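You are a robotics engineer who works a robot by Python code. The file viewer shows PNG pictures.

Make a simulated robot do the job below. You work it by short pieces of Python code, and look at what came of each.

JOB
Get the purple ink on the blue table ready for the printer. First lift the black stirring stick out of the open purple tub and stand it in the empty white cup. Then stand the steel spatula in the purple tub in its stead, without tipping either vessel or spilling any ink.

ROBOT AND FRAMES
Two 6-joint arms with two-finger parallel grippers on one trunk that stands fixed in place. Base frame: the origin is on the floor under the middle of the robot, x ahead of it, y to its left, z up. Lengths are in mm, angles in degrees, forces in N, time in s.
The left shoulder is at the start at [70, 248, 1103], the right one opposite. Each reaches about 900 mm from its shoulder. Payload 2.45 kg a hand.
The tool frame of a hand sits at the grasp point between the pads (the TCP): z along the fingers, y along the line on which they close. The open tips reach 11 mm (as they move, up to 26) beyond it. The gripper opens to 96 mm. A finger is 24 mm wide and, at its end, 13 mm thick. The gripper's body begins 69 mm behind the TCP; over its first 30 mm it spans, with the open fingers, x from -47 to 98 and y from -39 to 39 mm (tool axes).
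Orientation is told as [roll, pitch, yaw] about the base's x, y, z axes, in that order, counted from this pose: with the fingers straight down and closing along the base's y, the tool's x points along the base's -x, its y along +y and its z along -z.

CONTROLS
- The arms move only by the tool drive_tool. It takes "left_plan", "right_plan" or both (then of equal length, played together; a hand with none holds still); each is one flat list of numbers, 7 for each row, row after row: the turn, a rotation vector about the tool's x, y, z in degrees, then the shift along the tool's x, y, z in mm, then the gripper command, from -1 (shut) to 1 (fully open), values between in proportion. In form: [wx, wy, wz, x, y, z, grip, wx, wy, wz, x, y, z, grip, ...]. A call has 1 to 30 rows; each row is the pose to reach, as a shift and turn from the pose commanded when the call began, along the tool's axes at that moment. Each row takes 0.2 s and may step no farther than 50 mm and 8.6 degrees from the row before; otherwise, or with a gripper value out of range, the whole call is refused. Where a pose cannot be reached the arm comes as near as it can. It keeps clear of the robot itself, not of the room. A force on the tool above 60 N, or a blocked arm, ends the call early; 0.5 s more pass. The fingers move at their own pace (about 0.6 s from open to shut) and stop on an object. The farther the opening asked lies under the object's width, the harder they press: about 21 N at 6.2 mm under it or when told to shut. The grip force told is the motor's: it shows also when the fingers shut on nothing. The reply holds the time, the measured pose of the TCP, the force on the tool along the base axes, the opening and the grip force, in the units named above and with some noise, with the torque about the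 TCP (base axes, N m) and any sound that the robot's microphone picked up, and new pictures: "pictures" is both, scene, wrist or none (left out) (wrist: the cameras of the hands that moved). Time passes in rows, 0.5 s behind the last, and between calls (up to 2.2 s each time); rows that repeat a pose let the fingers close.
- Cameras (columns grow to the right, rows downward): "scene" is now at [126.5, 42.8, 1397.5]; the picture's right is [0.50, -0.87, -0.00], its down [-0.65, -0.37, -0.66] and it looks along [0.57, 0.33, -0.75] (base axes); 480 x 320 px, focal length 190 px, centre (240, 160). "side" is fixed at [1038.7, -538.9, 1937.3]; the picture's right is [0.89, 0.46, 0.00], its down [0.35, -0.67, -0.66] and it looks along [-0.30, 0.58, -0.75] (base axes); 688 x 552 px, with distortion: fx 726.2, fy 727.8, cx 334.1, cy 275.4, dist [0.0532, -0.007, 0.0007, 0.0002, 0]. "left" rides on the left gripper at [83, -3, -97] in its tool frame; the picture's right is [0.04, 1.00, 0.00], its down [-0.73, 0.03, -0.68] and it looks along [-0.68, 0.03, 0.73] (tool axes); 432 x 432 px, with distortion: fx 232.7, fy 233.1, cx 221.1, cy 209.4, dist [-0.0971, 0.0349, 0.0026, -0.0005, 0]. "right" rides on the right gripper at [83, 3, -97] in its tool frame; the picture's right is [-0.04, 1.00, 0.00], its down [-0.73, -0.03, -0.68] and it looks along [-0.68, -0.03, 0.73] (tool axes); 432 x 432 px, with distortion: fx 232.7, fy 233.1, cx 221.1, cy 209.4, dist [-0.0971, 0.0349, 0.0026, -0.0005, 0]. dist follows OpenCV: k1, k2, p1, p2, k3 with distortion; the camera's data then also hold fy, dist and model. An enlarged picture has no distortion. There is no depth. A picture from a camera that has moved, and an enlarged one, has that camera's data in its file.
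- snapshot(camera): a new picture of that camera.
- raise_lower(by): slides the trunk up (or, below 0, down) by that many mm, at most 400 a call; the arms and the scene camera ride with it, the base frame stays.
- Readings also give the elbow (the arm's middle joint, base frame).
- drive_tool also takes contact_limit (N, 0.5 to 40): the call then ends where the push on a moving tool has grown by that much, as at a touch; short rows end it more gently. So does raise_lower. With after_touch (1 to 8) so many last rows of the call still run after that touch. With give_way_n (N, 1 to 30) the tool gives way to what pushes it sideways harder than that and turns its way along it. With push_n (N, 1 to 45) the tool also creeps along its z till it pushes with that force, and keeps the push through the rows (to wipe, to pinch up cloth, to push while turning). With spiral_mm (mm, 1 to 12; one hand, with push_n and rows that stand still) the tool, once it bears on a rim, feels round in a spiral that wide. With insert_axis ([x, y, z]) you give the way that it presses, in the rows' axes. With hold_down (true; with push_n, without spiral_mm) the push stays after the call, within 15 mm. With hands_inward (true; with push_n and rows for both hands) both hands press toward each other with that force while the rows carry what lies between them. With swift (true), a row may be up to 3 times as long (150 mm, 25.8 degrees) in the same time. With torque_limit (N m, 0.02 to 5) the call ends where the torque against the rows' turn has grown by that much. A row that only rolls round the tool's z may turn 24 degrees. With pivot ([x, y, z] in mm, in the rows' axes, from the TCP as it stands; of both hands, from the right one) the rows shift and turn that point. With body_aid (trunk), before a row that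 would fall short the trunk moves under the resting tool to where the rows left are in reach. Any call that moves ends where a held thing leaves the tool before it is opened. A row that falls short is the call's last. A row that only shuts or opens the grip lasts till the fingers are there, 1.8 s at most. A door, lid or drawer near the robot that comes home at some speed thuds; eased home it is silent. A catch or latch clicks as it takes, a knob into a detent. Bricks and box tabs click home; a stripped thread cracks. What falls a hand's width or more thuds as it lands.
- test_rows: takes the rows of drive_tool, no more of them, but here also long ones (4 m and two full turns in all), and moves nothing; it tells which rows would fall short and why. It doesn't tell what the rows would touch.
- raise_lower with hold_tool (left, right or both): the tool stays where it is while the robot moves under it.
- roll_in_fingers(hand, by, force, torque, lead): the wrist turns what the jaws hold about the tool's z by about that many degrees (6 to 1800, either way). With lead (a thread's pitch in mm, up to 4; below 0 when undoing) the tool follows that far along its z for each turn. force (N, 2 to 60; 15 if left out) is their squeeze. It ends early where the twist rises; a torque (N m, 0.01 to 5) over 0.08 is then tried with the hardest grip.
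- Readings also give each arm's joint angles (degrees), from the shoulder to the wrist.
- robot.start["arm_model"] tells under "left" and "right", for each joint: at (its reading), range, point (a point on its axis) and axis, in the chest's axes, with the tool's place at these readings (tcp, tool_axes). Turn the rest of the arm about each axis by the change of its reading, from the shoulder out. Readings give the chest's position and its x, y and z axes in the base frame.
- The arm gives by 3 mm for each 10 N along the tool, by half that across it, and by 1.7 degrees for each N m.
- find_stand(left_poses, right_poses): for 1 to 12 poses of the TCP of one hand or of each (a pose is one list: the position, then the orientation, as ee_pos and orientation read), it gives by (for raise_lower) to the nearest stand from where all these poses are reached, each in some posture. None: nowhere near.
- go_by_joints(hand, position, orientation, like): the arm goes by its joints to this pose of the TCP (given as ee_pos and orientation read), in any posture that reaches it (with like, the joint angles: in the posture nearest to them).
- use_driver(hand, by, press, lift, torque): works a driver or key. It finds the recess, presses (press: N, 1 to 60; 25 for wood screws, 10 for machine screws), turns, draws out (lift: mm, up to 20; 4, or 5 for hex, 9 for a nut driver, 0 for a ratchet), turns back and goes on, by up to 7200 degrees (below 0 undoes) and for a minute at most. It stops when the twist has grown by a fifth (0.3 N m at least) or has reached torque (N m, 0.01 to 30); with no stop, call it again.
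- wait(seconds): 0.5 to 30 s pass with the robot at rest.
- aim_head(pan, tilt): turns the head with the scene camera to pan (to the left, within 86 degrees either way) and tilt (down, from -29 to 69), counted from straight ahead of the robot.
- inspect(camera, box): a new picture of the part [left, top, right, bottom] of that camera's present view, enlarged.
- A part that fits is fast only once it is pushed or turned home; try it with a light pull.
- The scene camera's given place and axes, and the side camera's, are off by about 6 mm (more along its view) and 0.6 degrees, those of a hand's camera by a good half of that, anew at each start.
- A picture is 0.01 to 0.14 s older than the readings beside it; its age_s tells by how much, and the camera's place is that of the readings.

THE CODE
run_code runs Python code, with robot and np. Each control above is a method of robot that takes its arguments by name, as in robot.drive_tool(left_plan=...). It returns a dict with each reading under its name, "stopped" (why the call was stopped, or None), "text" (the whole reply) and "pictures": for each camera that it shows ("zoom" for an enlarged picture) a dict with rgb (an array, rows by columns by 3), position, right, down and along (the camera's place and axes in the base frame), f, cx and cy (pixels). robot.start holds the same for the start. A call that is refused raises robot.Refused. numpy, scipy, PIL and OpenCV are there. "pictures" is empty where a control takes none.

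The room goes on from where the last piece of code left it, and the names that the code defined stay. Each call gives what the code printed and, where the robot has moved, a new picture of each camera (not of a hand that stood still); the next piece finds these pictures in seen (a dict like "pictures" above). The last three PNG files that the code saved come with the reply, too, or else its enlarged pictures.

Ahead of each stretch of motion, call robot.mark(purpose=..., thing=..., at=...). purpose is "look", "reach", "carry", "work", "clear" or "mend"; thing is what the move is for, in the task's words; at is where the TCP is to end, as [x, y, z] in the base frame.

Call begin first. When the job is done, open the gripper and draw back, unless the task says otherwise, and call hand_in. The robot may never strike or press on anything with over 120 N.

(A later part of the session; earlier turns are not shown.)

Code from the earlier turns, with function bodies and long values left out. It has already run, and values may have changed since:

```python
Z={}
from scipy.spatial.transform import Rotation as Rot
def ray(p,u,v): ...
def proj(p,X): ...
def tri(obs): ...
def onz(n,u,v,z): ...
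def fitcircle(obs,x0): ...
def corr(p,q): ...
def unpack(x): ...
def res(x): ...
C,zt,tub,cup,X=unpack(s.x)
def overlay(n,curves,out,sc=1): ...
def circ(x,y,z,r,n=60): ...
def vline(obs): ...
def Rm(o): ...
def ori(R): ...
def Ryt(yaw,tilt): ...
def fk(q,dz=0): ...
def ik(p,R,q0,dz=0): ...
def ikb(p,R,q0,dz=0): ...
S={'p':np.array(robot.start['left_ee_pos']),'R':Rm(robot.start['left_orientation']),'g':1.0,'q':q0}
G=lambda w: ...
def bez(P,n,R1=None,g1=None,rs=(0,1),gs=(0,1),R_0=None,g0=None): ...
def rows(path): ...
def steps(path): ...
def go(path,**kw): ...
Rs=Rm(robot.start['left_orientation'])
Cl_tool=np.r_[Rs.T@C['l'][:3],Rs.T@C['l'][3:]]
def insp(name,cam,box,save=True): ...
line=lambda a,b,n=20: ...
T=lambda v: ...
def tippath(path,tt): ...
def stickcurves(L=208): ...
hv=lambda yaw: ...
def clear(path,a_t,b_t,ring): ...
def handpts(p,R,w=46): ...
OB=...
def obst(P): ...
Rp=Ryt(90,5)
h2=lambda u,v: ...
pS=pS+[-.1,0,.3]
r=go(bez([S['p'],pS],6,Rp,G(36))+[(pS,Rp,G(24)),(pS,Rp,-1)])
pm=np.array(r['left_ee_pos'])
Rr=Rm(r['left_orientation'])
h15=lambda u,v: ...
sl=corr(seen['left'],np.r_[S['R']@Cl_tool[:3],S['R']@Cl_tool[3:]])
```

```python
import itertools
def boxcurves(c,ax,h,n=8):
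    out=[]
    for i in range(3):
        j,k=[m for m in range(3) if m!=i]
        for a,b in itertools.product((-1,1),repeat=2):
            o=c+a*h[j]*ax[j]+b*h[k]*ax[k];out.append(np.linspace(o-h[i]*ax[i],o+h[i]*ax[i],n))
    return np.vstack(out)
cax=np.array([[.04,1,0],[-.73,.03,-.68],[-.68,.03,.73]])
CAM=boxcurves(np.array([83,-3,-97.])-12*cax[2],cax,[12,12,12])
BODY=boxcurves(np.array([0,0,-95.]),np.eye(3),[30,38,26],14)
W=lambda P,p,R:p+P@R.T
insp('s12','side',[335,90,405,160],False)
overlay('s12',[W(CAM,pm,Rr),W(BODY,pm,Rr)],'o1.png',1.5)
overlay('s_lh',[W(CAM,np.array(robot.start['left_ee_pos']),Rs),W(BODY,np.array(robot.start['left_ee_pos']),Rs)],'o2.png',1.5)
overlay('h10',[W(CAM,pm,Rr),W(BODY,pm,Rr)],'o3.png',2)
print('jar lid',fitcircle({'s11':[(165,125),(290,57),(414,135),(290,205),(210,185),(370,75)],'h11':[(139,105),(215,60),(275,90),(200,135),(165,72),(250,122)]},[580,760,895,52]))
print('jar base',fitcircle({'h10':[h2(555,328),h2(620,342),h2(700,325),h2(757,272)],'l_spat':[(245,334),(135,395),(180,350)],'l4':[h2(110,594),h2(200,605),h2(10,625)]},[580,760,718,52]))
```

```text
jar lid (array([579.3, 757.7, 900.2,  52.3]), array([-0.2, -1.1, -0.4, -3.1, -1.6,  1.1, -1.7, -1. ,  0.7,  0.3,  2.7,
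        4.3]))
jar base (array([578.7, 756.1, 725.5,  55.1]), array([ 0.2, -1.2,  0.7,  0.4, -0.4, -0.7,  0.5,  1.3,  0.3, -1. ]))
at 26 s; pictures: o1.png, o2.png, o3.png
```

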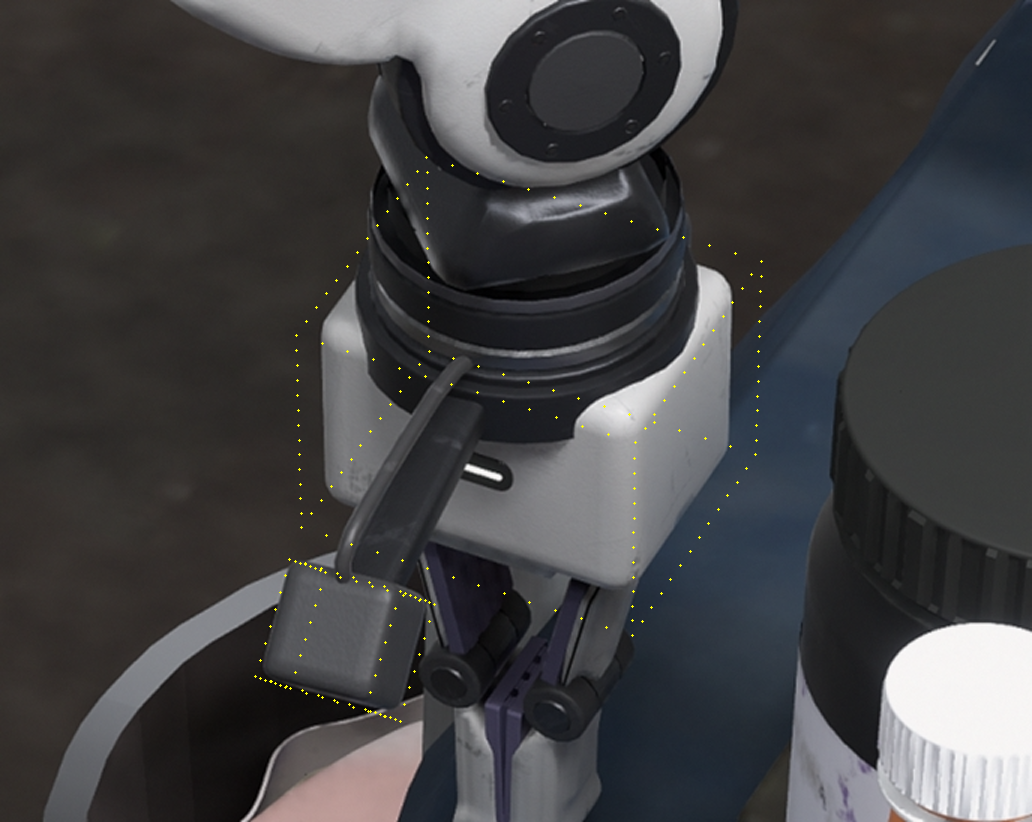

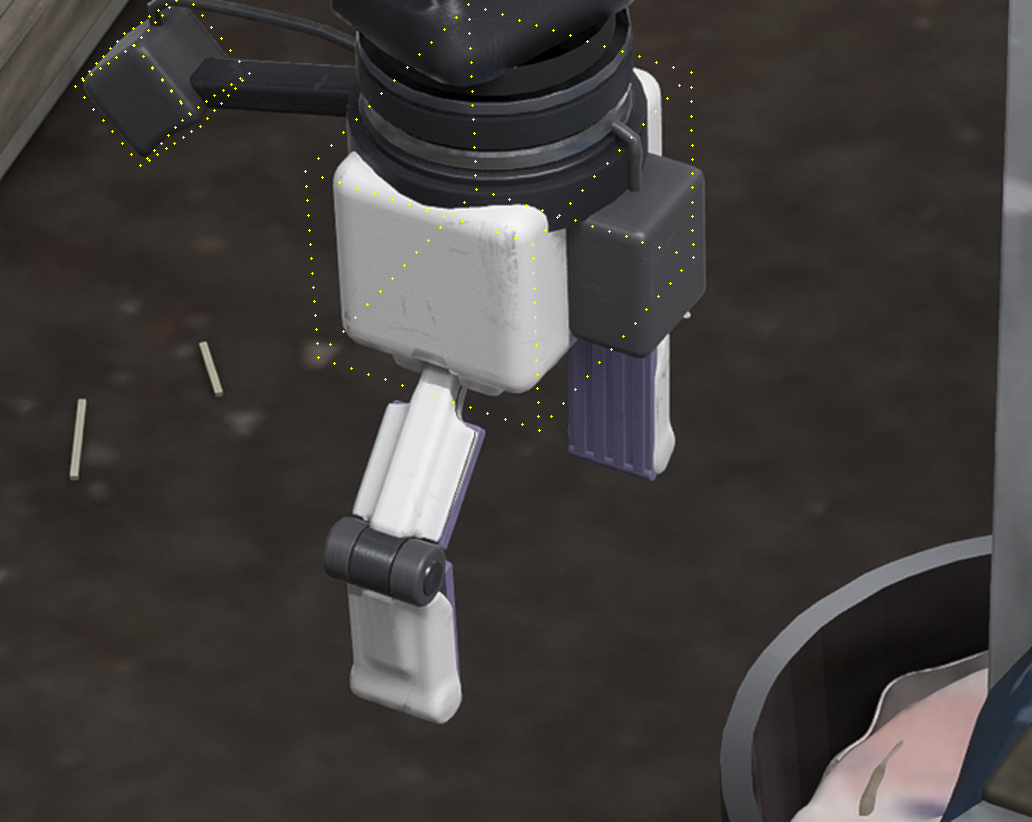

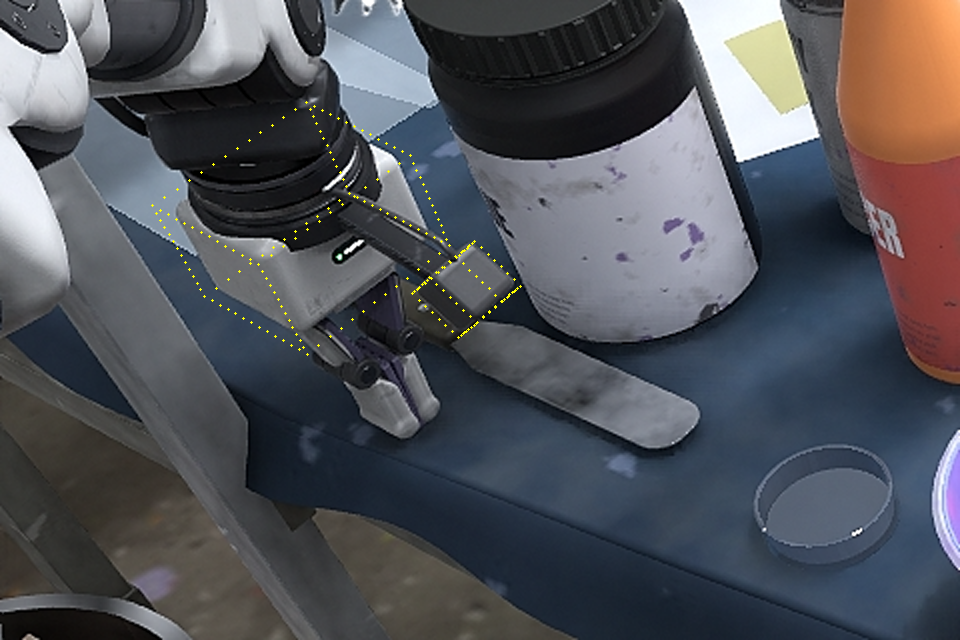

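```python
OB['jar']=(579.5,757.5,55,901);OB['post']=(400,875,23,2000)
BODY=boxcurves(np.array([0,0,-95.]),np.eye(3),[26,37,25],10)
RING=np.vstack([circ(0,0,z,38,24) for z in(-120,-135,-150,-170,-190)]+[circ(0,0,z,48,24) for z in(-206,-245)])
BACK=boxcurves(np.array([-37,0,-105.]),np.eye(3),[11,18,22],4)
def fing(w):return np.array([[x,y*(w/2+k),z] for x in(-12,12) for y in(-1,1) for k in(0,13) for z in(25.5,0)]+[[x,y*(w/2+22),-20] for x in(-14,14) for y in(-1,1)])
def hand(p,R,w=40):return W(np.vstack([BODY,RING,BACK,CAM,fing(w)]),p,R)
hx=lambda y:500.5-(y-825)*.0215
def grasp(yg,yaw,tilt,roll,w=22,gap=1.0):
    R=Rm([roll,-tilt,yaw]);F=fing(w)@R.T
    z=zt+gap-F[:,2].min()
    c=R@np.array([3,0,22.]);return np.array([hx(yg)-c[0],yg-c[1],z]),R
print(Rm([5,0,90])[:,2].round(2).tolist())
for yg in(835,845):
  for yaw in(91,80,70):
    for tilt,roll in((13,0),(16,0),(16,4),(20,0)):
        p,R=grasp(yg,yaw,tilt,roll);o=obst(hand(p,R))
        out=[]
        for dz in(0,-120):
            q,e_=ikb(p,R,S['q'],dz);out.append((int(q[3]),round(float(e_),1)))
        print(yg,yaw,tilt,roll,p,'jar',o['jar'],'post',o['post'],out)
```

```text
[-0.09, 0.0, -1.0]
835 91 13 0 [500.3 833.  746.9] jar -7 post 44 [(10, 8.8), (12, 0.0)]
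835 91 16 0 [500.3 831.8 747.2] jar -10 post 45 [(10, 4.4), (28, 0.0)]
835 91 16 4 [501.9 831.9 748.7] jar -18 post 48 [(10, 9.6), (10, 0.8)]
835 91 20 0 [500.4 830.3 747.4] jar -13 post 47 [(19, 0.0), (38, 0.0)]
835 80 13 0 [499.9 833.  746.9] jar 0 post 42 [(10, 6.2), (24, 0.0)]
835 80 16 0 [499.7 831.9 747.2] jar 0 post 42 [(10, 1.0), (34, 0.0)]
835 80 16 4 [501.2 831.6 748.7] jar -11 post 46 [(10, 5.0), (27, 0.0)]
835 80 20 0 [499.5 830.4 747.4] jar 0 post 43 [(30, 0.0), (43, 0.0)]
835 70 13 0 [499.6 833.1 746.9] jar 8 post 43 [(10, 4.5), (28, 0.0)]
835 70 16 0 [499.2 832.  747.2] jar 8 post 42 [(19, 0.0), (37, 0.0)]
835 70 16 4 [500.6 831.5 748.7] jar -3 post 45 [(10, 1.4), (33, 0.0)]
835 70 20 0 [498.7 830.6 747.4] jar 7 post 42 [(34, 0.0), (46, 0.0)]
845 91 13 0 [500.1 843.  746.9] jar -1 post 39 [(10, 13.1), (10, 4.1)]
845 91 16 0 [500.1 841.8 747.2] jar -5 post 40 [(10, 8.5), (17, 0.0)]
845 91 16 4 [501.7 841.9 748.7] jar -12 post 43 [(10, 13.6), (10, 4.8)]
845 91 20 0 [500.2 840.3 747.4] jar -10 post 41 [(10, 2.8), (32, 0.0)]
845 80 13 0 [499.7 843.  746.9] jar 4 post 38 [(10, 10.5), (10, 1.4)]
845 80 16 0 [499.5 841.9 747.2] jar 2 post 39 [(10, 5.2), (27, 0.0)]
845 80 16 4 [501.  841.6 748.7] jar -6 post 42 [(10, 9.1), (10, 0.0)]
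845 80 20 0 [499.3 840.4 747.4] jar 1 post 39 [(20, 0.0), (38, 0.0)]
845 70 13 0 [499.4 843.1 746.9] jar 12 post 40 [(10, 8.8), (15, 0.0)]
845 70 16 0 [499.  842.  747.2] jar 12 post 40 [(10, 3.0), (31, 0.0)]
845 70 16 4 [500.4 841.5 748.7] jar 0 post 43 [(10, 5.6), (26, 0.0)]
845 70 20 0 [498.5 840.6 747.4] jar 11 post 39 [(27, 0.0), (42, 0.0)]
at 26 s; pictures: none, as the robot has not moved
```

```python
for yg in(840,848):
  for yaw in(88,84):
    for tilt,roll in((12,-7),(15,-7),(18,-7),(12,-9),(15,-9),(18,-9)):
        p,R=grasp(yg,yaw,tilt,roll,gap=0);o=obst(hand(p,R))
        out=[]
        for dz in(0,-120):
            q,e_=ikb(p,R,S['q'],dz);out.append((int(q[3]),round(float(e_),1)))
        print(yg,yaw,tilt,roll,p,'jar',o['jar'],'post',o['post'],out)
```

```text
840 88 12 -7 [497.4 838.5 748.5] jar 12 post 33 [(10, 3.4), (30, 0.0)]
840 88 15 -7 [497.4 837.3 748.7] jar 10 post 36 [(20, 0.0), (38, 0.0)]
840 88 18 -7 [497.4 836.2 748.9] jar 8 post 37 [(31, 0.0), (43, 0.0)]
840 88 12 -9 [496.7 838.5 749.2] jar 15 post 29 [(10, 1.1), (34, 0.0)]
840 88 15 -9 [496.6 837.4 749.4] jar 13 post 33 [(26, 0.0), (40, 0.0)]
840 88 18 -9 [496.6 836.3 749.6] jar 11 post 35 [(34, 0.0), (46, 0.0)]
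840 84 12 -7 [497.3 838.7 748.5] jar 14 post 31 [(10, 3.5), (30, 0.0)]
840 84 15 -7 [497.2 837.5 748.7] jar 12 post 35 [(21, 0.0), (38, 0.0)]
840 84 18 -7 [497.1 836.4 748.9] jar 10 post 36 [(32, 0.0), (44, 0.0)]
840 84 12 -9 [496.6 838.8 749.2] jar 17 post 25 [(10, 1.4), (33, 0.0)]
840 84 15 -9 [496.5 837.6 749.4] jar 15 post 31 [(26, 0.0), (40, 0.0)]
840 84 18 -9 [496.4 836.5 749.6] jar 13 post 34 [(35, 0.0), (46, 0.0)]
848 88 12 -7 [497.3 846.5 748.5] jar 17 post 29 [(10, 7.0), (22, 0.0)]
848 88 15 -7 [497.2 845.3 748.7] jar 14 post 32 [(10, 1.9), (33, 0.0)]
848 88 18 -7 [497.2 844.2 748.9] jar 11 post 34 [(24, 0.0), (40, 0.0)]
848 88 12 -9 [496.5 846.5 749.2] jar 20 post 23 [(10, 4.8), (28, 0.0)]
848 88 15 -9 [496.5 845.4 749.4] jar 17 post 28 [(15, 0.0), (36, 0.0)]
848 88 18 -9 [496.4 844.3 749.6] jar 15 post 31 [(29, 0.0), (42, 0.0)]
848 84 12 -7 [497.2 846.7 748.5] jar 19 post 25 [(10, 7.1), (22, 0.0)]
848 84 15 -7 [497.1 845.5 748.7] jar 16 post 30 [(10, 1.7), (33, 0.0)]
848 84 18 -7 [496.9 844.4 748.9] jar 14 post 33 [(25, 0.0), (40, 0.0)]
848 84 12 -9 [496.4 846.8 749.2] jar 22 post 19 [(10, 5.1), (27, 0.0)]
848 84 15 -9 [496.3 845.6 749.4] jar 19 post 26 [(15, 0.0), (36, 0.0)]
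848 84 18 -9 [496.2 844.5 749.6] jar 17 post 29 [(29, 0.0), (42, 0.0)]
at 26 s; pictures: none, as the robot has not moved
```

```python
pS2,Rp2=grasp(842,85,16.5,-8,gap=0)
pre2=pS2+[-3,-4,24]
p0=S['p']
path=bez([p0,p0+[5,5,40],pre2+[-8,-12,22],pre2],10,Rp2,G(44),gs=(.15,.9))
q=S['q'];print(steps(path),pS2,obst(hand(pS2,Rp2)))
for p,R,g in path:
    q,e_=ikb(p,R,q);F=W(fing((g+1)*48),p,R);print(p,q.round(),round(e_,1),obst(hand(p,R)),F[:,0].max().round(),F[:,2].min().round())
print(robot.test_rows(left_plan=rows(path+[(pS2,Rp2,0)]))['text'])
```

```text
(np.float64(14.117124724208265), np.float64(2.372894142488188)) [496.8 839.  749.2] {'bottle': 143, 'jar': 13, 'post': 33, 'tub': 215, 'cup': 440, 'dish': 135, 'shelf': 103}
[449.8 783.  749.4] [104.  57.   0.  47. -20. -48.  46.] 0.0 {'bottle': 138, 'jar': 33, 'post': 37, 'tub': 183, 'cup': 429, 'dish': 128, 'shelf': 102} 472.0 723.0
[451.  784.3 755.7] [106.  58.   0.  48. -22. -47.  47.] 0.0 {'bottle': 139, 'jar': 32, 'post': 37, 'tub': 185, 'cup': 430, 'dish': 132, 'shelf': 95} 473.0 729.0
[454.1 787.6 764.8] [109.  59.   0.  50. -26. -46.  48.] 0.0 {'bottle': 139, 'jar': 30, 'post': 37, 'tub': 187, 'cup': 431, 'dish': 138, 'shelf': 86} 477.0 738.0
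[459.6 793.8 774.4] [110.  59.   0.  50. -28. -45.  48.] 0.0 {'bottle': 140, 'jar': 26, 'post': 36, 'tub': 192, 'cup': 433, 'dish': 145, 'shelf': 76} 487.0 746.0
[467.6 802.8 781.8] [110.  59.   0.  48. -27. -44.  47.] 0.0 {'bottle': 139, 'jar': 21, 'post': 36, 'tub': 198, 'cup': 435, 'dish': 152, 'shelf': 68} 499.0 753.0
[476.5 813.2 785.1] [108.  58.   0.  45. -24. -43.  44.] 0.0 {'bottle': 139, 'jar': 17, 'post': 35, 'tub': 205, 'cup': 437, 'dish': 156, 'shelf': 65} 512.0 755.0
[484.6 823.  783.8] [105.  57.   0.  42. -20. -42.  41.] 0.0 {'bottle': 140, 'jar': 16, 'post': 33, 'tub': 210, 'cup': 439, 'dish': 156, 'shelf': 67} 523.0 753.0
[490.3 830.1 779.5] [102.  56.   0.  39. -16. -42.  38.] 0.0 {'bottle': 141, 'jar': 14, 'post': 33, 'tub': 213, 'cup': 440, 'dish': 153, 'shelf': 72} 532.0 748.0
[493.1 833.9 775. ] [100.  56.   0.  37. -13. -41.  36.] 0.0 {'bottle': 142, 'jar': 14, 'post': 33, 'tub': 214, 'cup': 441, 'dish': 150, 'shelf': 77} 534.0 743.0
[493.8 835.  773.2] [ 99.  56.   0.  37. -12. -41.  36.] 0.0 {'bottle': 143, 'jar': 14, 'post': 33, 'tub': 215, 'cup': 441, 'dish': 149, 'shelf': 79} 535.0 741.0
every row is in reach
at 26 s; pictures: scene, side
```

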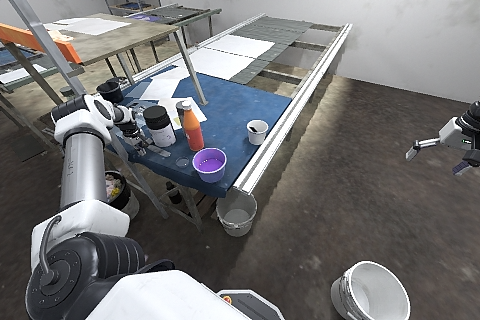

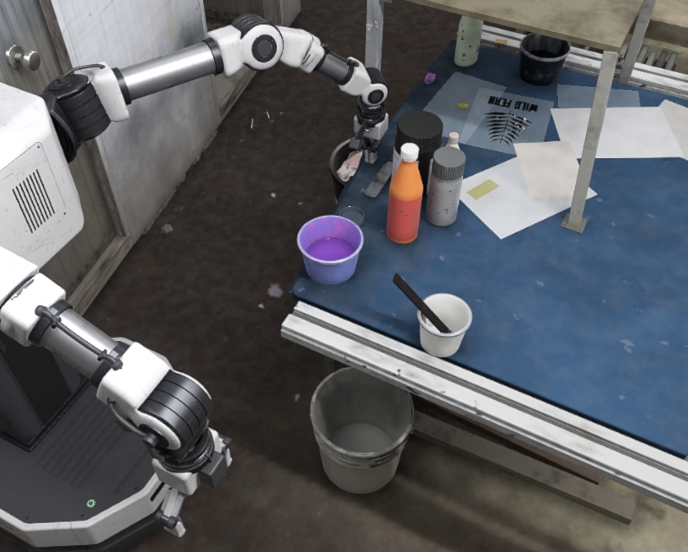

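```python
robot.mark(purpose='mend',thing='steel spatula',at=pS2.tolist())
path=bez([p0,p0+[5,5,40],pre2+[-8,-12,22],pre2],10,Rp2,G(40),gs=(.15,.9))
r=go(path)
pm=np.array(r['left_ee_pos']);Rr=Rm(r['left_orientation'])
insp('l13','left',[110,40,340,270],False)
overlay('l13',[np.array([[500.5,825,730.7],[500,855.2,730.7],[499.2,885.2,730.7]])],'o1.png',2)
insp('h13','scene',[115,90,185,165])
```

```text
stopped: None | aim [493.8 835.  773.2] [ -8.  -16.5  85. ]
time_s: 28.5
left_ee_pos: [493.6, 834.4, 773.9]
left_orientation: [-7.9, -16.5, 85.2]
left_ft_force: [-0.5, 0.0, 0.1]
left_wrist_torque: [0.01, 0.0, 0.01]
left_width: 39.9
left_grip_force: 0.1
left_joint angles: [102.2, 56.4, 0.0, 40.1, -16.8, -39.1, 38.0]
left_elbow: [282.1, 558.1, 1116.4]
left joints allow a turn about the tool's z of: [210.0, -130.0]
trunk travel left (down, up): [-587.0, 253.0]
chest position: [3.7, 2.9, 1103.1]
at 28 s; pictures: scene, left, side, o1.png, h13.png
```

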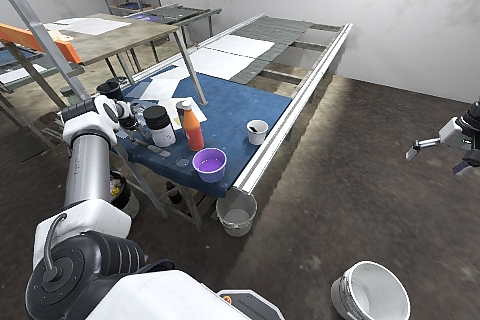

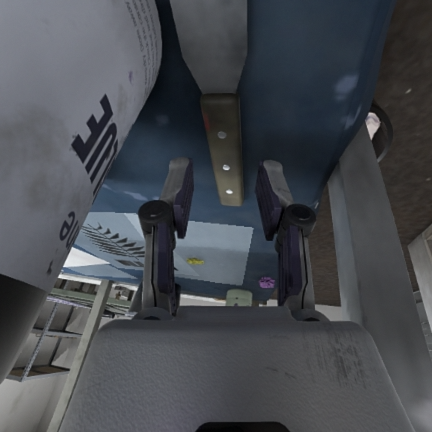

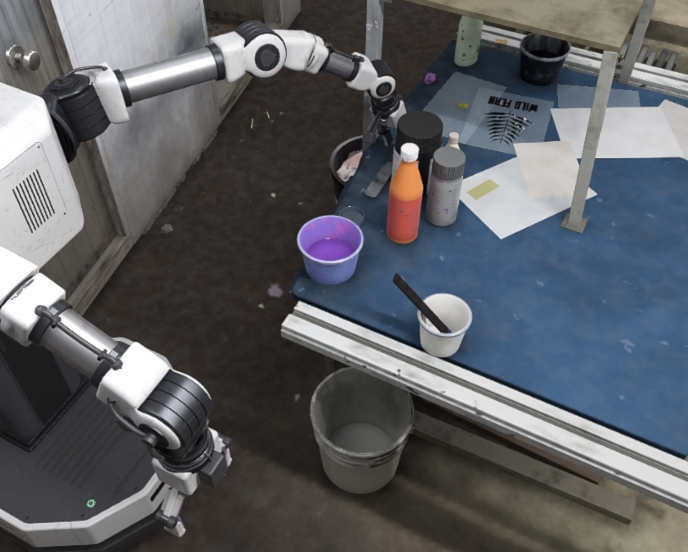

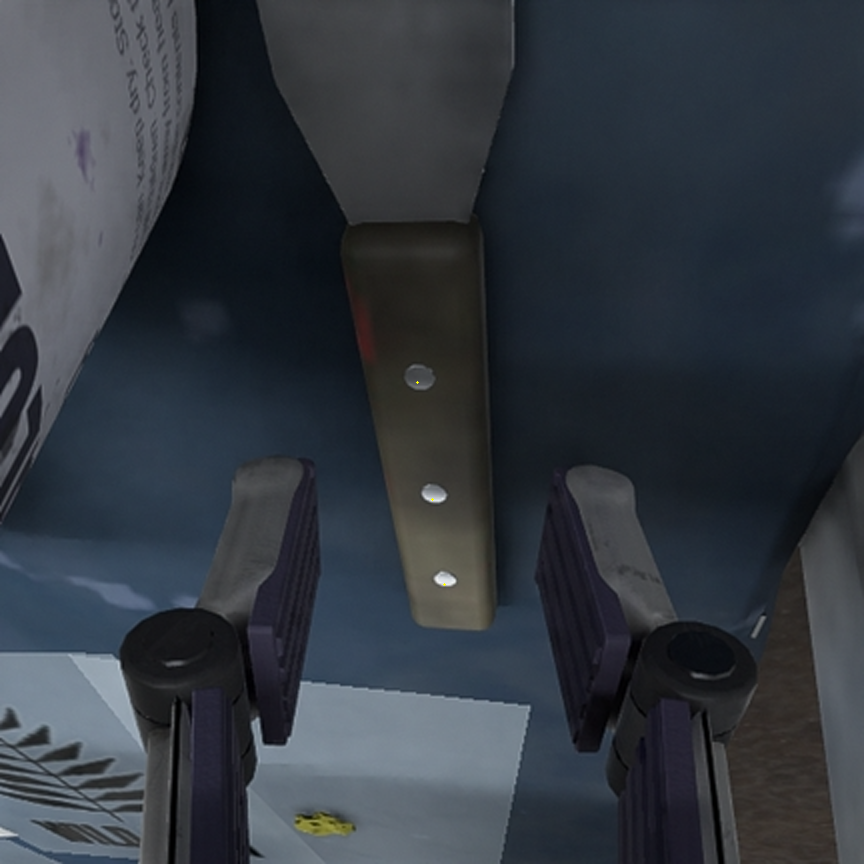

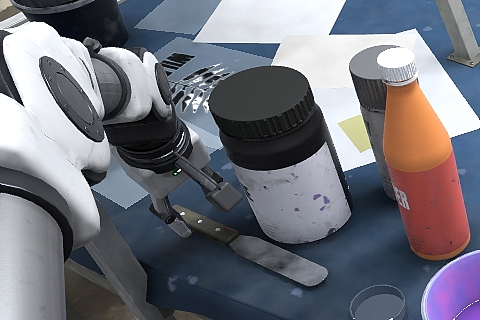

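```python
pS3=pS2+[0,0,-2]
r=go(bez([S['p'],pS3],7,Rp2,G(33)),contact_limit=3)
insp('l14','left',[130,70,320,260])
```

```text
stopped: stopped in row 7 (left hand): the force on the tool changed by as much as was asked; the commanded pose now lies on the row's line, as far along as the tool got | aim [496.8 839.  747.2] [ -8.  -16.5  85. ]
time_s: 30.5
left_ee_pos: [495.4, 837.1, 752.4]
left_orientation: [-8.1, -16.5, 85.2]
left_ft_force: [-0.3, 0.5, 0.4]
left_wrist_torque: [0.01, -0.02, -0.01]
left_width: 32.7
left_grip_force: 0.1
left_joint angles: [94.0, 54.7, 0.0, 33.8, -6.6, -40.1, 33.3]
left_elbow: [287.0, 557.0, 1089.3]
left joints allow a turn about the tool's z of: [200.0, -140.0]
trunk travel left (down, up): [-587.0, 253.0]
chest position: [3.8, 2.6, 1103.0]
stopped in row 7 (left hand): the force on the tool changed by as much as was asked; the commanded pose now lies on the row's line, as far along as the tool got
at 30 s; pictures: scene, left, side, l14.png
```

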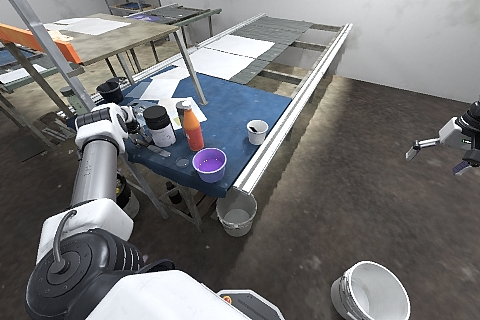

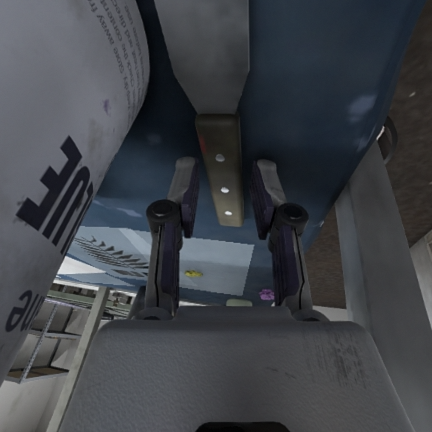

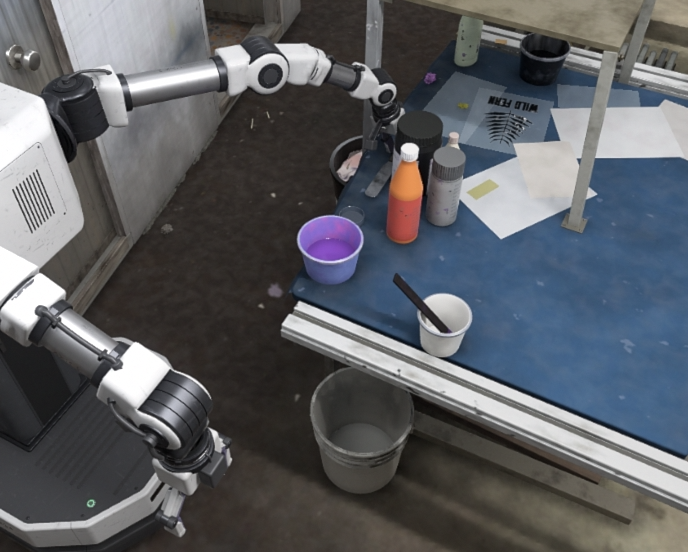

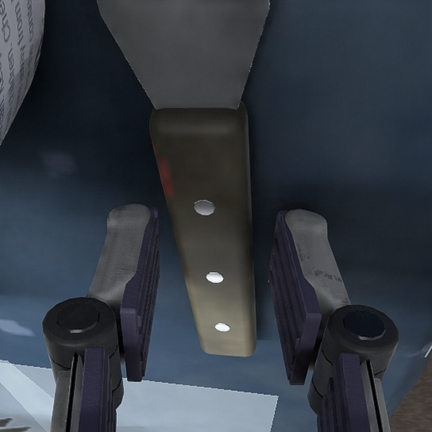

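```python
pm=np.array(r['left_ee_pos']);Rr=Rm(r['left_orientation'])
print([tri([('l14',*a),('l13',*h2(*b)),('l10',*h2(*c))]) for a,b,c in[((204,207.5),(420,377),(276.5,419)),((214.5,277),(434,493),(312,532.5)),((222,327),(444,578),(341,622))]])
p1=S['p']+[1.0,.5,-2.5]
r=go([(S['p']+[.6,.3,-1.4],S['R'],G(29)),(p1,S['R'],G(25)),(p1,S['R'],G(20)),(p1,S['R'],-1)])
insp('l15','left',[110,30,340,260])
insp('h15','scene',[120,110,185,170])
```

```text
[(array([499.6, 821.7, 733.3]), array([0.4, 0.3, 0.2])), (array([498.9, 850.2, 733.8]), array([0.4, 0.2, 0.3])), (array([498.4, 879.1, 733.8]), array([0.4, 0.4, 0.6]))]
stopped: None | aim [496.4 837.6 749.9] [ -8.1 -16.5  85.2]
time_s: 32.2
left_ee_pos: [495.6, 839.0, 750.8]
left_orientation: [-8.0, -16.3, 85.1]
left_ft_force: [-1.3, -1.0, 5.3]
left_mean force: [-1.78, -1.3, 4.81]
left_wrist_torque: [0.0, 0.08, 0.01]
left_width: 22.9
left_grip_force: 20.5
left_joint angles: [91.8, 54.3, 0.0, 31.0, -4.0, -41.9, 32.2]
left_elbow: [291.2, 554.1, 1076.2]
left joints allow a turn about the tool's z of: [200.0, -140.0]
trunk travel left (down, up): [-587.0, 253.0]
chest position: [4.1, 0.5, 1103.5]
at 32 s; pictures: scene, left, side, l15.png, h15.png
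```

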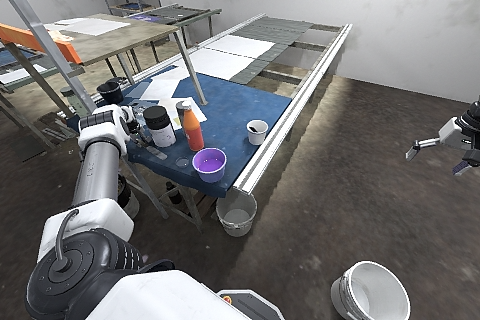

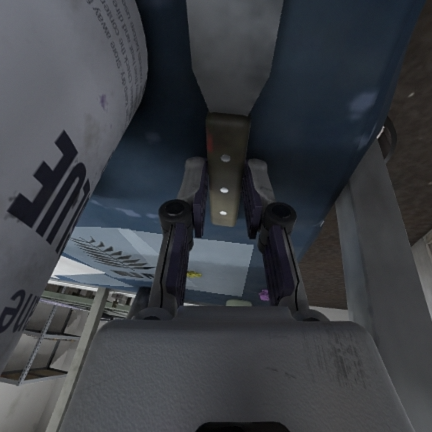

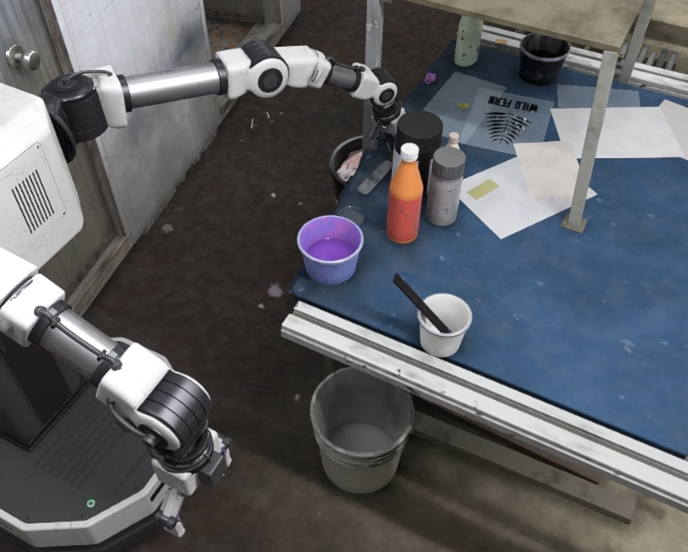

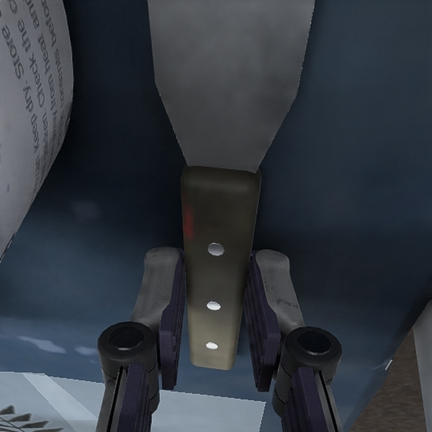

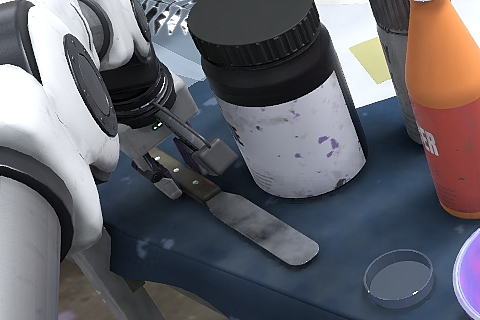

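```python
pm=np.array(r['left_ee_pos']);Rr=Rm(r['left_orientation'])
tipw=onz('h15',309,262,724.4);print(tipw)
st_t=Rr.T@(tipw-pm);sh_t=Rr.T@(onz('l15',222,167,724.4)-pm);print(st_t,sh_t,np.linalg.norm(st_t-sh_t))
u_t=(sh_t-st_t)/np.linalg.norm(sh_t-st_t)
SP=np.vstack([line(st_t+[0,y,0],sh_t+[0,y,0]) for y in(-16,16)]+[line(sh_t+[0,y,0],sh_t+107*u_t+[0,y,0]) for y in(-11,11)])
p0=S['p'];pL=np.array([466,745,865.]);RL=Ryt(87,21)
path=bez([p0,p0+[-5,-4,35],[462,800,835],pL],13,RL,rs=(.22,1))
q=S['q'];print(steps(path));ok=True
for p,R,g in path:
    q,e_=ikb(p,R,q);o=obst(np.vstack([hand(p,R,23),W(SP,p,R)]));print(p,q.round(),o,W(st_t,p,R));ok&=min(o.values())>=11
t=robot.test_rows(left_plan=rows(path))['text'];print(t)
if ok and 'every row is in reach' in t:
    robot.mark(purpose='carry',thing='steel spatula',at=pL.tolist())
    r=go(path)
    pm=np.array(r['left_ee_pos']);Rr=Rm(r['left_orientation'])
    insp('l16','left',[110,30,340,260])
```

```text
[477.4 659.9 724.4]
[180.2  -0.7 -25.3] [45.5  0.  14.3] 140.43786821573903
(np.float64(18.85379354433716), np.float64(1.533204680734811))
[496.1 837.3 752.1] [ 91.  54.   0.  31.  -3. -42.  32.] {'bottle': 108, 'jar': 13, 'post': 34, 'tub': 165, 'cup': 399, 'dish': 55, 'shelf': 100} [478.2 658.2 725.1]
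[494.8 836.1 758.6] [ 94.  55.   0.  33.  -7. -41.  33.] {'bottle': 109, 'jar': 13, 'post': 33, 'tub': 164, 'cup': 400, 'dish': 54, 'shelf': 93} [476.9 657.  731.5]
[492.1 833.2 768.5] [ 99.  56.   0.  38. -13. -39.  36.] {'bottle': 110, 'jar': 15, 'post': 32, 'tub': 161, 'cup': 399, 'dish': 52, 'shelf': 83} [474.2 654.1 741.5]
[488.1 828.  781. ] [105.  57.   0.  44. -21. -38.  41.] {'bottle': 111, 'jar': 17, 'post': 32, 'tub': 157, 'cup': 399, 'dish': 51, 'shelf': 71} [470.2 648.9 754. ]
[483.1 820.3 795. ] [112.  59.   0.  50. -33. -38.  49.] {'bottle': 112, 'jar': 18, 'post': 36, 'tub': 150, 'cup': 397, 'dish': 51, 'shelf': 57} [466.5 641.4 766.2]
[477.8 810.4 809.4] [119.  60.   0.  56. -46. -39.  58.] {'bottle': 112, 'jar': 20, 'post': 43, 'tub': 141, 'cup': 393, 'dish': 54, 'shelf': 61} [462.7 631.6 778.6]
[473.  798.6 823.3] [125.  62.   0.  61. -57. -41.  67.] {'bottle': 113, 'jar': 22, 'post': 47, 'tub': 131, 'cup': 389, 'dish': 60, 'shelf': 66} [459.4 620.2 790.4]
[469.2 785.9 835.9] [130.  63.   0.  66. -66. -44.  74.] {'bottle': 113, 'jar': 24, 'post': 44, 'tub': 120, 'cup': 383, 'dish': 67, 'shelf': 80} [457.  607.7 800.9]
[466.8 773.2 846.6] [134.  63.   0.  70. -72. -47.  79.] {'bottle': 113, 'jar': 26, 'post': 46, 'tub': 108, 'cup': 376, 'dish': 74, 'shelf': 92} [455.9 595.4 809.6]
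[465.8 761.8 854.8] [137.  63.   0.  73. -76. -50.  83.] {'bottle': 112, 'jar': 25, 'post': 50, 'tub': 98, 'cup': 370, 'dish': 80, 'shelf': 99} [455.9 584.2 816.2]
[465.6 752.8 860.5] [139.  63.   0.  75. -78. -52.  86.] {'bottle': 111, 'jar': 25, 'post': 55, 'tub': 90, 'cup': 365, 'dish': 84, 'shelf': 103} [456.5 575.4 820.7]
[465.9 747.  863.9] [139.  63.   0.  77. -79. -53.  88.] {'bottle': 110, 'jar': 25, 'post': 59, 'tub': 85, 'cup': 361, 'dish': 87, 'shelf': 100} [457.2 569.8 823.2]
[466. 745. 865.] [140.  62.   0.  77. -80. -53.  88.] {'bottle': 110, 'jar': 25, 'post': 60, 'tub': 84, 'cup': 360, 'dish': 88, 'shelf': 99} [457.5 567.9 824.1]
every row is in reach
stopped: None | aim [466. 745. 865.] [  0. -21.  87.]
time_s: 35.3
left_ee_pos: [465.8, 744.7, 864.9]
left_orientation: [-0.2, -20.9, 86.9]
left_ft_force: [-0.4, 0.2, -0.2]
left_wrist_torque: [0.01, -0.03, -0.05]
left_width: 22.9
left_grip_force: 20.2
left_joint angles: [141.8, 64.0, 0.0, 78.3, -81.8, -54.0, 88.6]
left_elbow: [196.5, 589.7, 1214.7]
left joints allow a turn about the tool's z of: [260.0, -80.0]
trunk travel left (down, up): [-587.0, 253.0]
chest position: [4.0, 1.6, 1102.1]
at 35 s; pictures: scene, left, side, l16.png
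```

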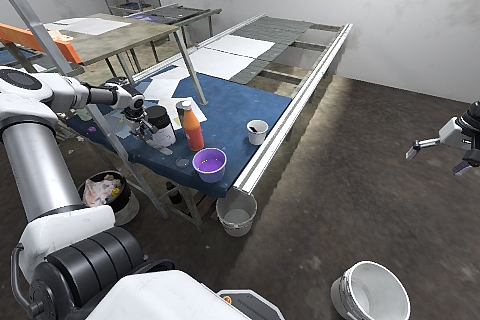

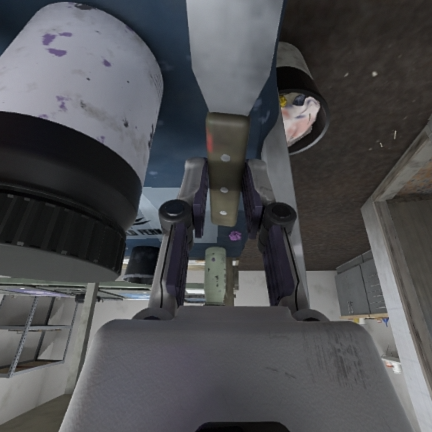

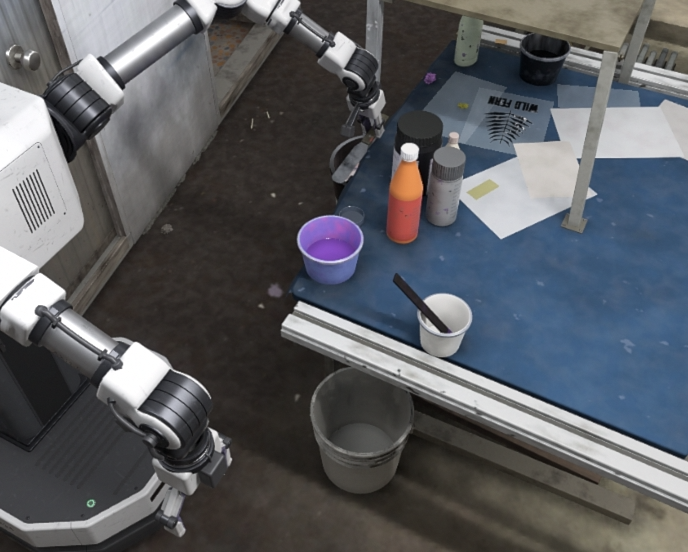

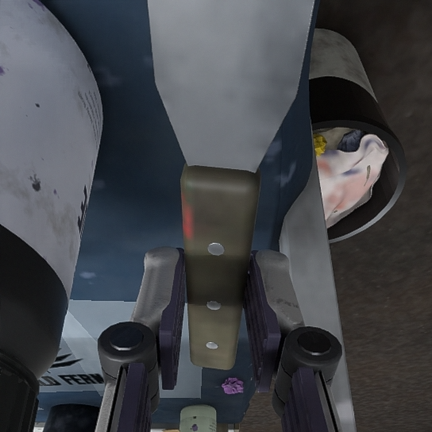

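```python
def spat_model(roll):
    wv=np.array([0,1,0.]);wv-=u_t*(wv@u_t);wv/=np.linalg.norm(wv)
    wv=Rot.from_rotvec(u_t*np.radians(roll)).apply(wv)
    return wv,np.vstack([line(st_t+y*wv,st_t+120*u_t+y*wv,13) for y in(-16,16)]+[line(st_t-16*wv,st_t+16*wv,5)]+[line(sh_t+y*wv,sh_t+107*u_t+y*wv,10) for y in(-10.5,10.5)])
Rgr=Rm([-8.0,-16.3,85.1])
for ro in(-8,0,8):print(ro,(Rgr@spat_model(ro)[0]).round(3).tolist(),proj(Z['l16'],W(spat_model(ro)[1][[12,25]],pm,Rr)))
ro=min((-7.7,7.7),key=lambda a:abs((Rgr@spat_model(a)[0])[2]))
w_t,SPM=spat_model(ro)
insp('s16','side',[315,120,395,200],False);overlay('s16',[W(SPM,pm,Rr)],'o1.png',1.5)
insp('h16','scene',[120,110,190,170],False);overlay('h16',[W(SPM,pm,Rr)],'o2.png',2)
overlay('l16',[W(SPM,pm,Rr)],'o3.png',2)
```

```text
-8 [-0.956, 0.115, -0.27] [[156.5  91.1]
 [297.5  85.6]]
0 [-0.984, 0.118, -0.134] [[156.6  85.7]
 [299.2  90.9]]
8 [-0.993, 0.119, 0.006] [[158.   80.4]
 [299.6  96.4]]
at 35 s; pictures: o1.png, o2.png, o3.png
```

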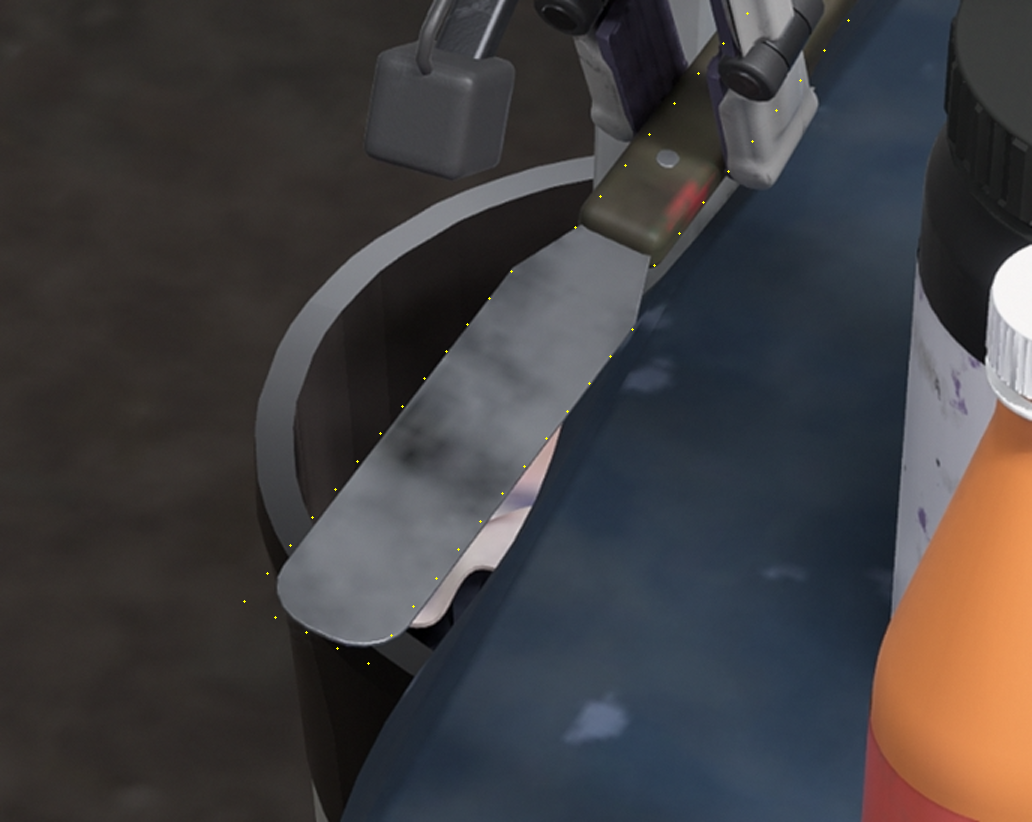

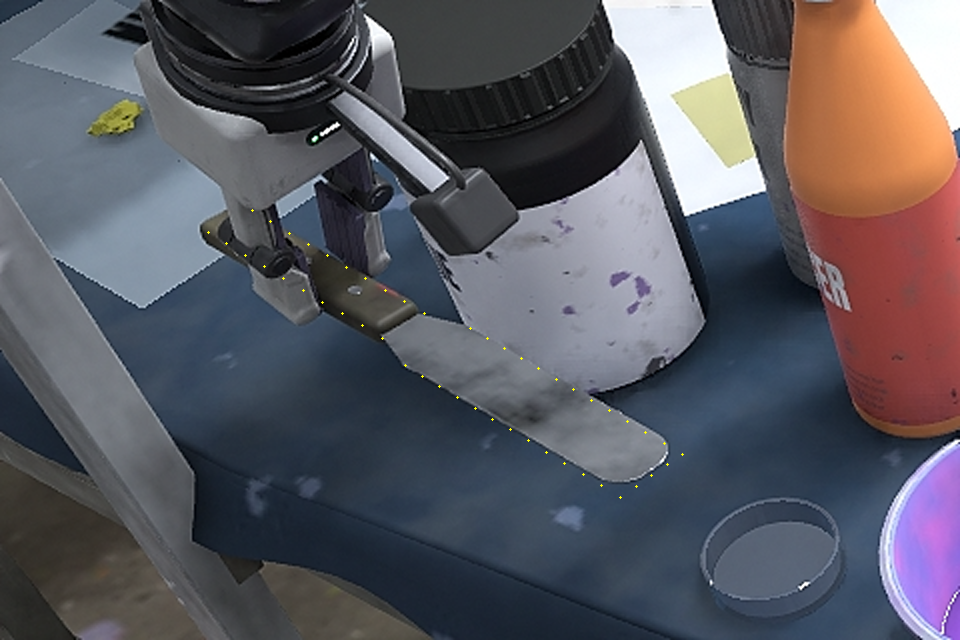

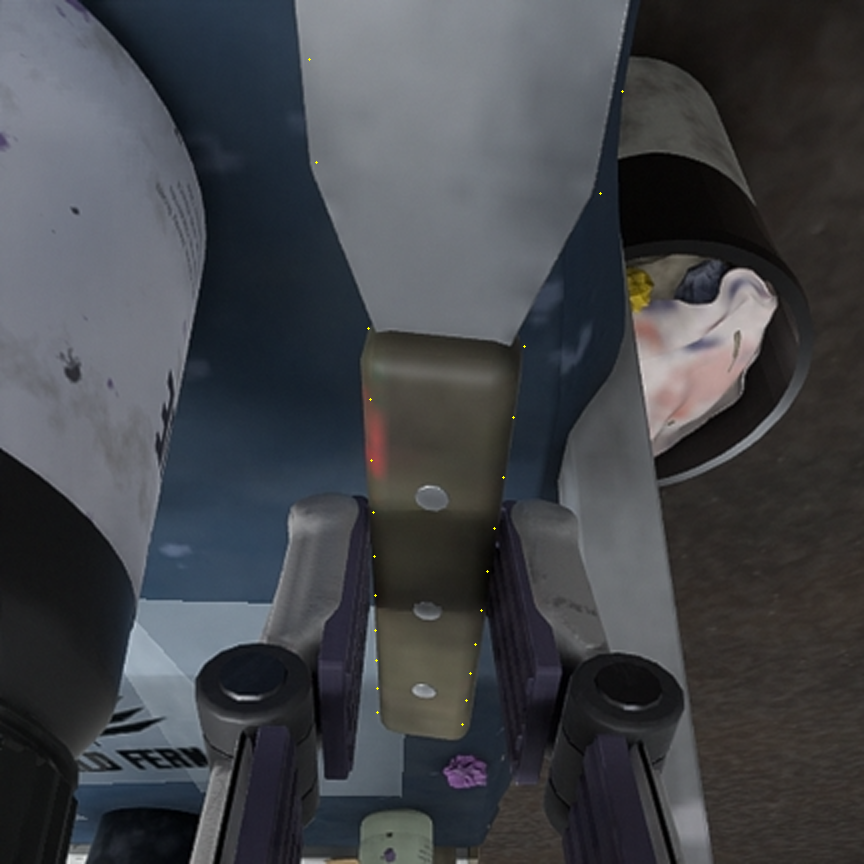

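```python
tt=tri([('s16',*h15(319,632)),('h16',*h2(649,473))]);print('tip',tt,Rr.T@(tt[0]-pm))
sA=tri([('s16',*h15(582,226)),('h16',*h2(385,333)),('l16',*h2(512,343))]);sB=tri([('s16',*h15(649,256)),('h16',*h2(418,314)),('l16',*h2(374,330))])
print(sA,sB)
st_t=Rr.T@(tt[0]-pm);sh_t=Rr.T@((sA[0]+sB[0])/2-pm);u_t=(sh_t-st_t)/np.linalg.norm(sh_t-st_t);print(st_t,sh_t,np.linalg.norm(sh_t-st_t))
w_t,SPM=spat_model(7.7)
insp('s17','side',[290,205,372,290],False)
overlay('s17',[circ(*tub),circ(*tub[:2],806.5,65.5),circ(*tub[:2],749.5,58)],'o1.png',2)
insp('h17','scene',[185,143,235,188],False)
overlay('h17',[circ(*tub),circ(*tub[:2],806.5,65.5),circ(*tub[:2],749.5,58)],'o2.png',2)
overlay('l2',[circ(*tub),circ(*tub[:2],806.5,65.5),circ(*tub[:2],749.5,58),circ(*tub[:2],719,55)],'o3.png',2)
```

```text
tip (array([458.3, 571. , 822.2]), array([0., 0.])) [177.7  -2.  -22.1]
(array([455.3, 706.9, 837.9]), array([0.4, 0.2, 0.6])) (array([472.7, 707.6, 834.8]), array([0.5, 0.6, 1. ]))
[177.7  -2.  -22.1] [45.2 -0.2 13.3] 137.0921602638611
at 35 s; pictures: o1.png, o2.png, o3.png
```

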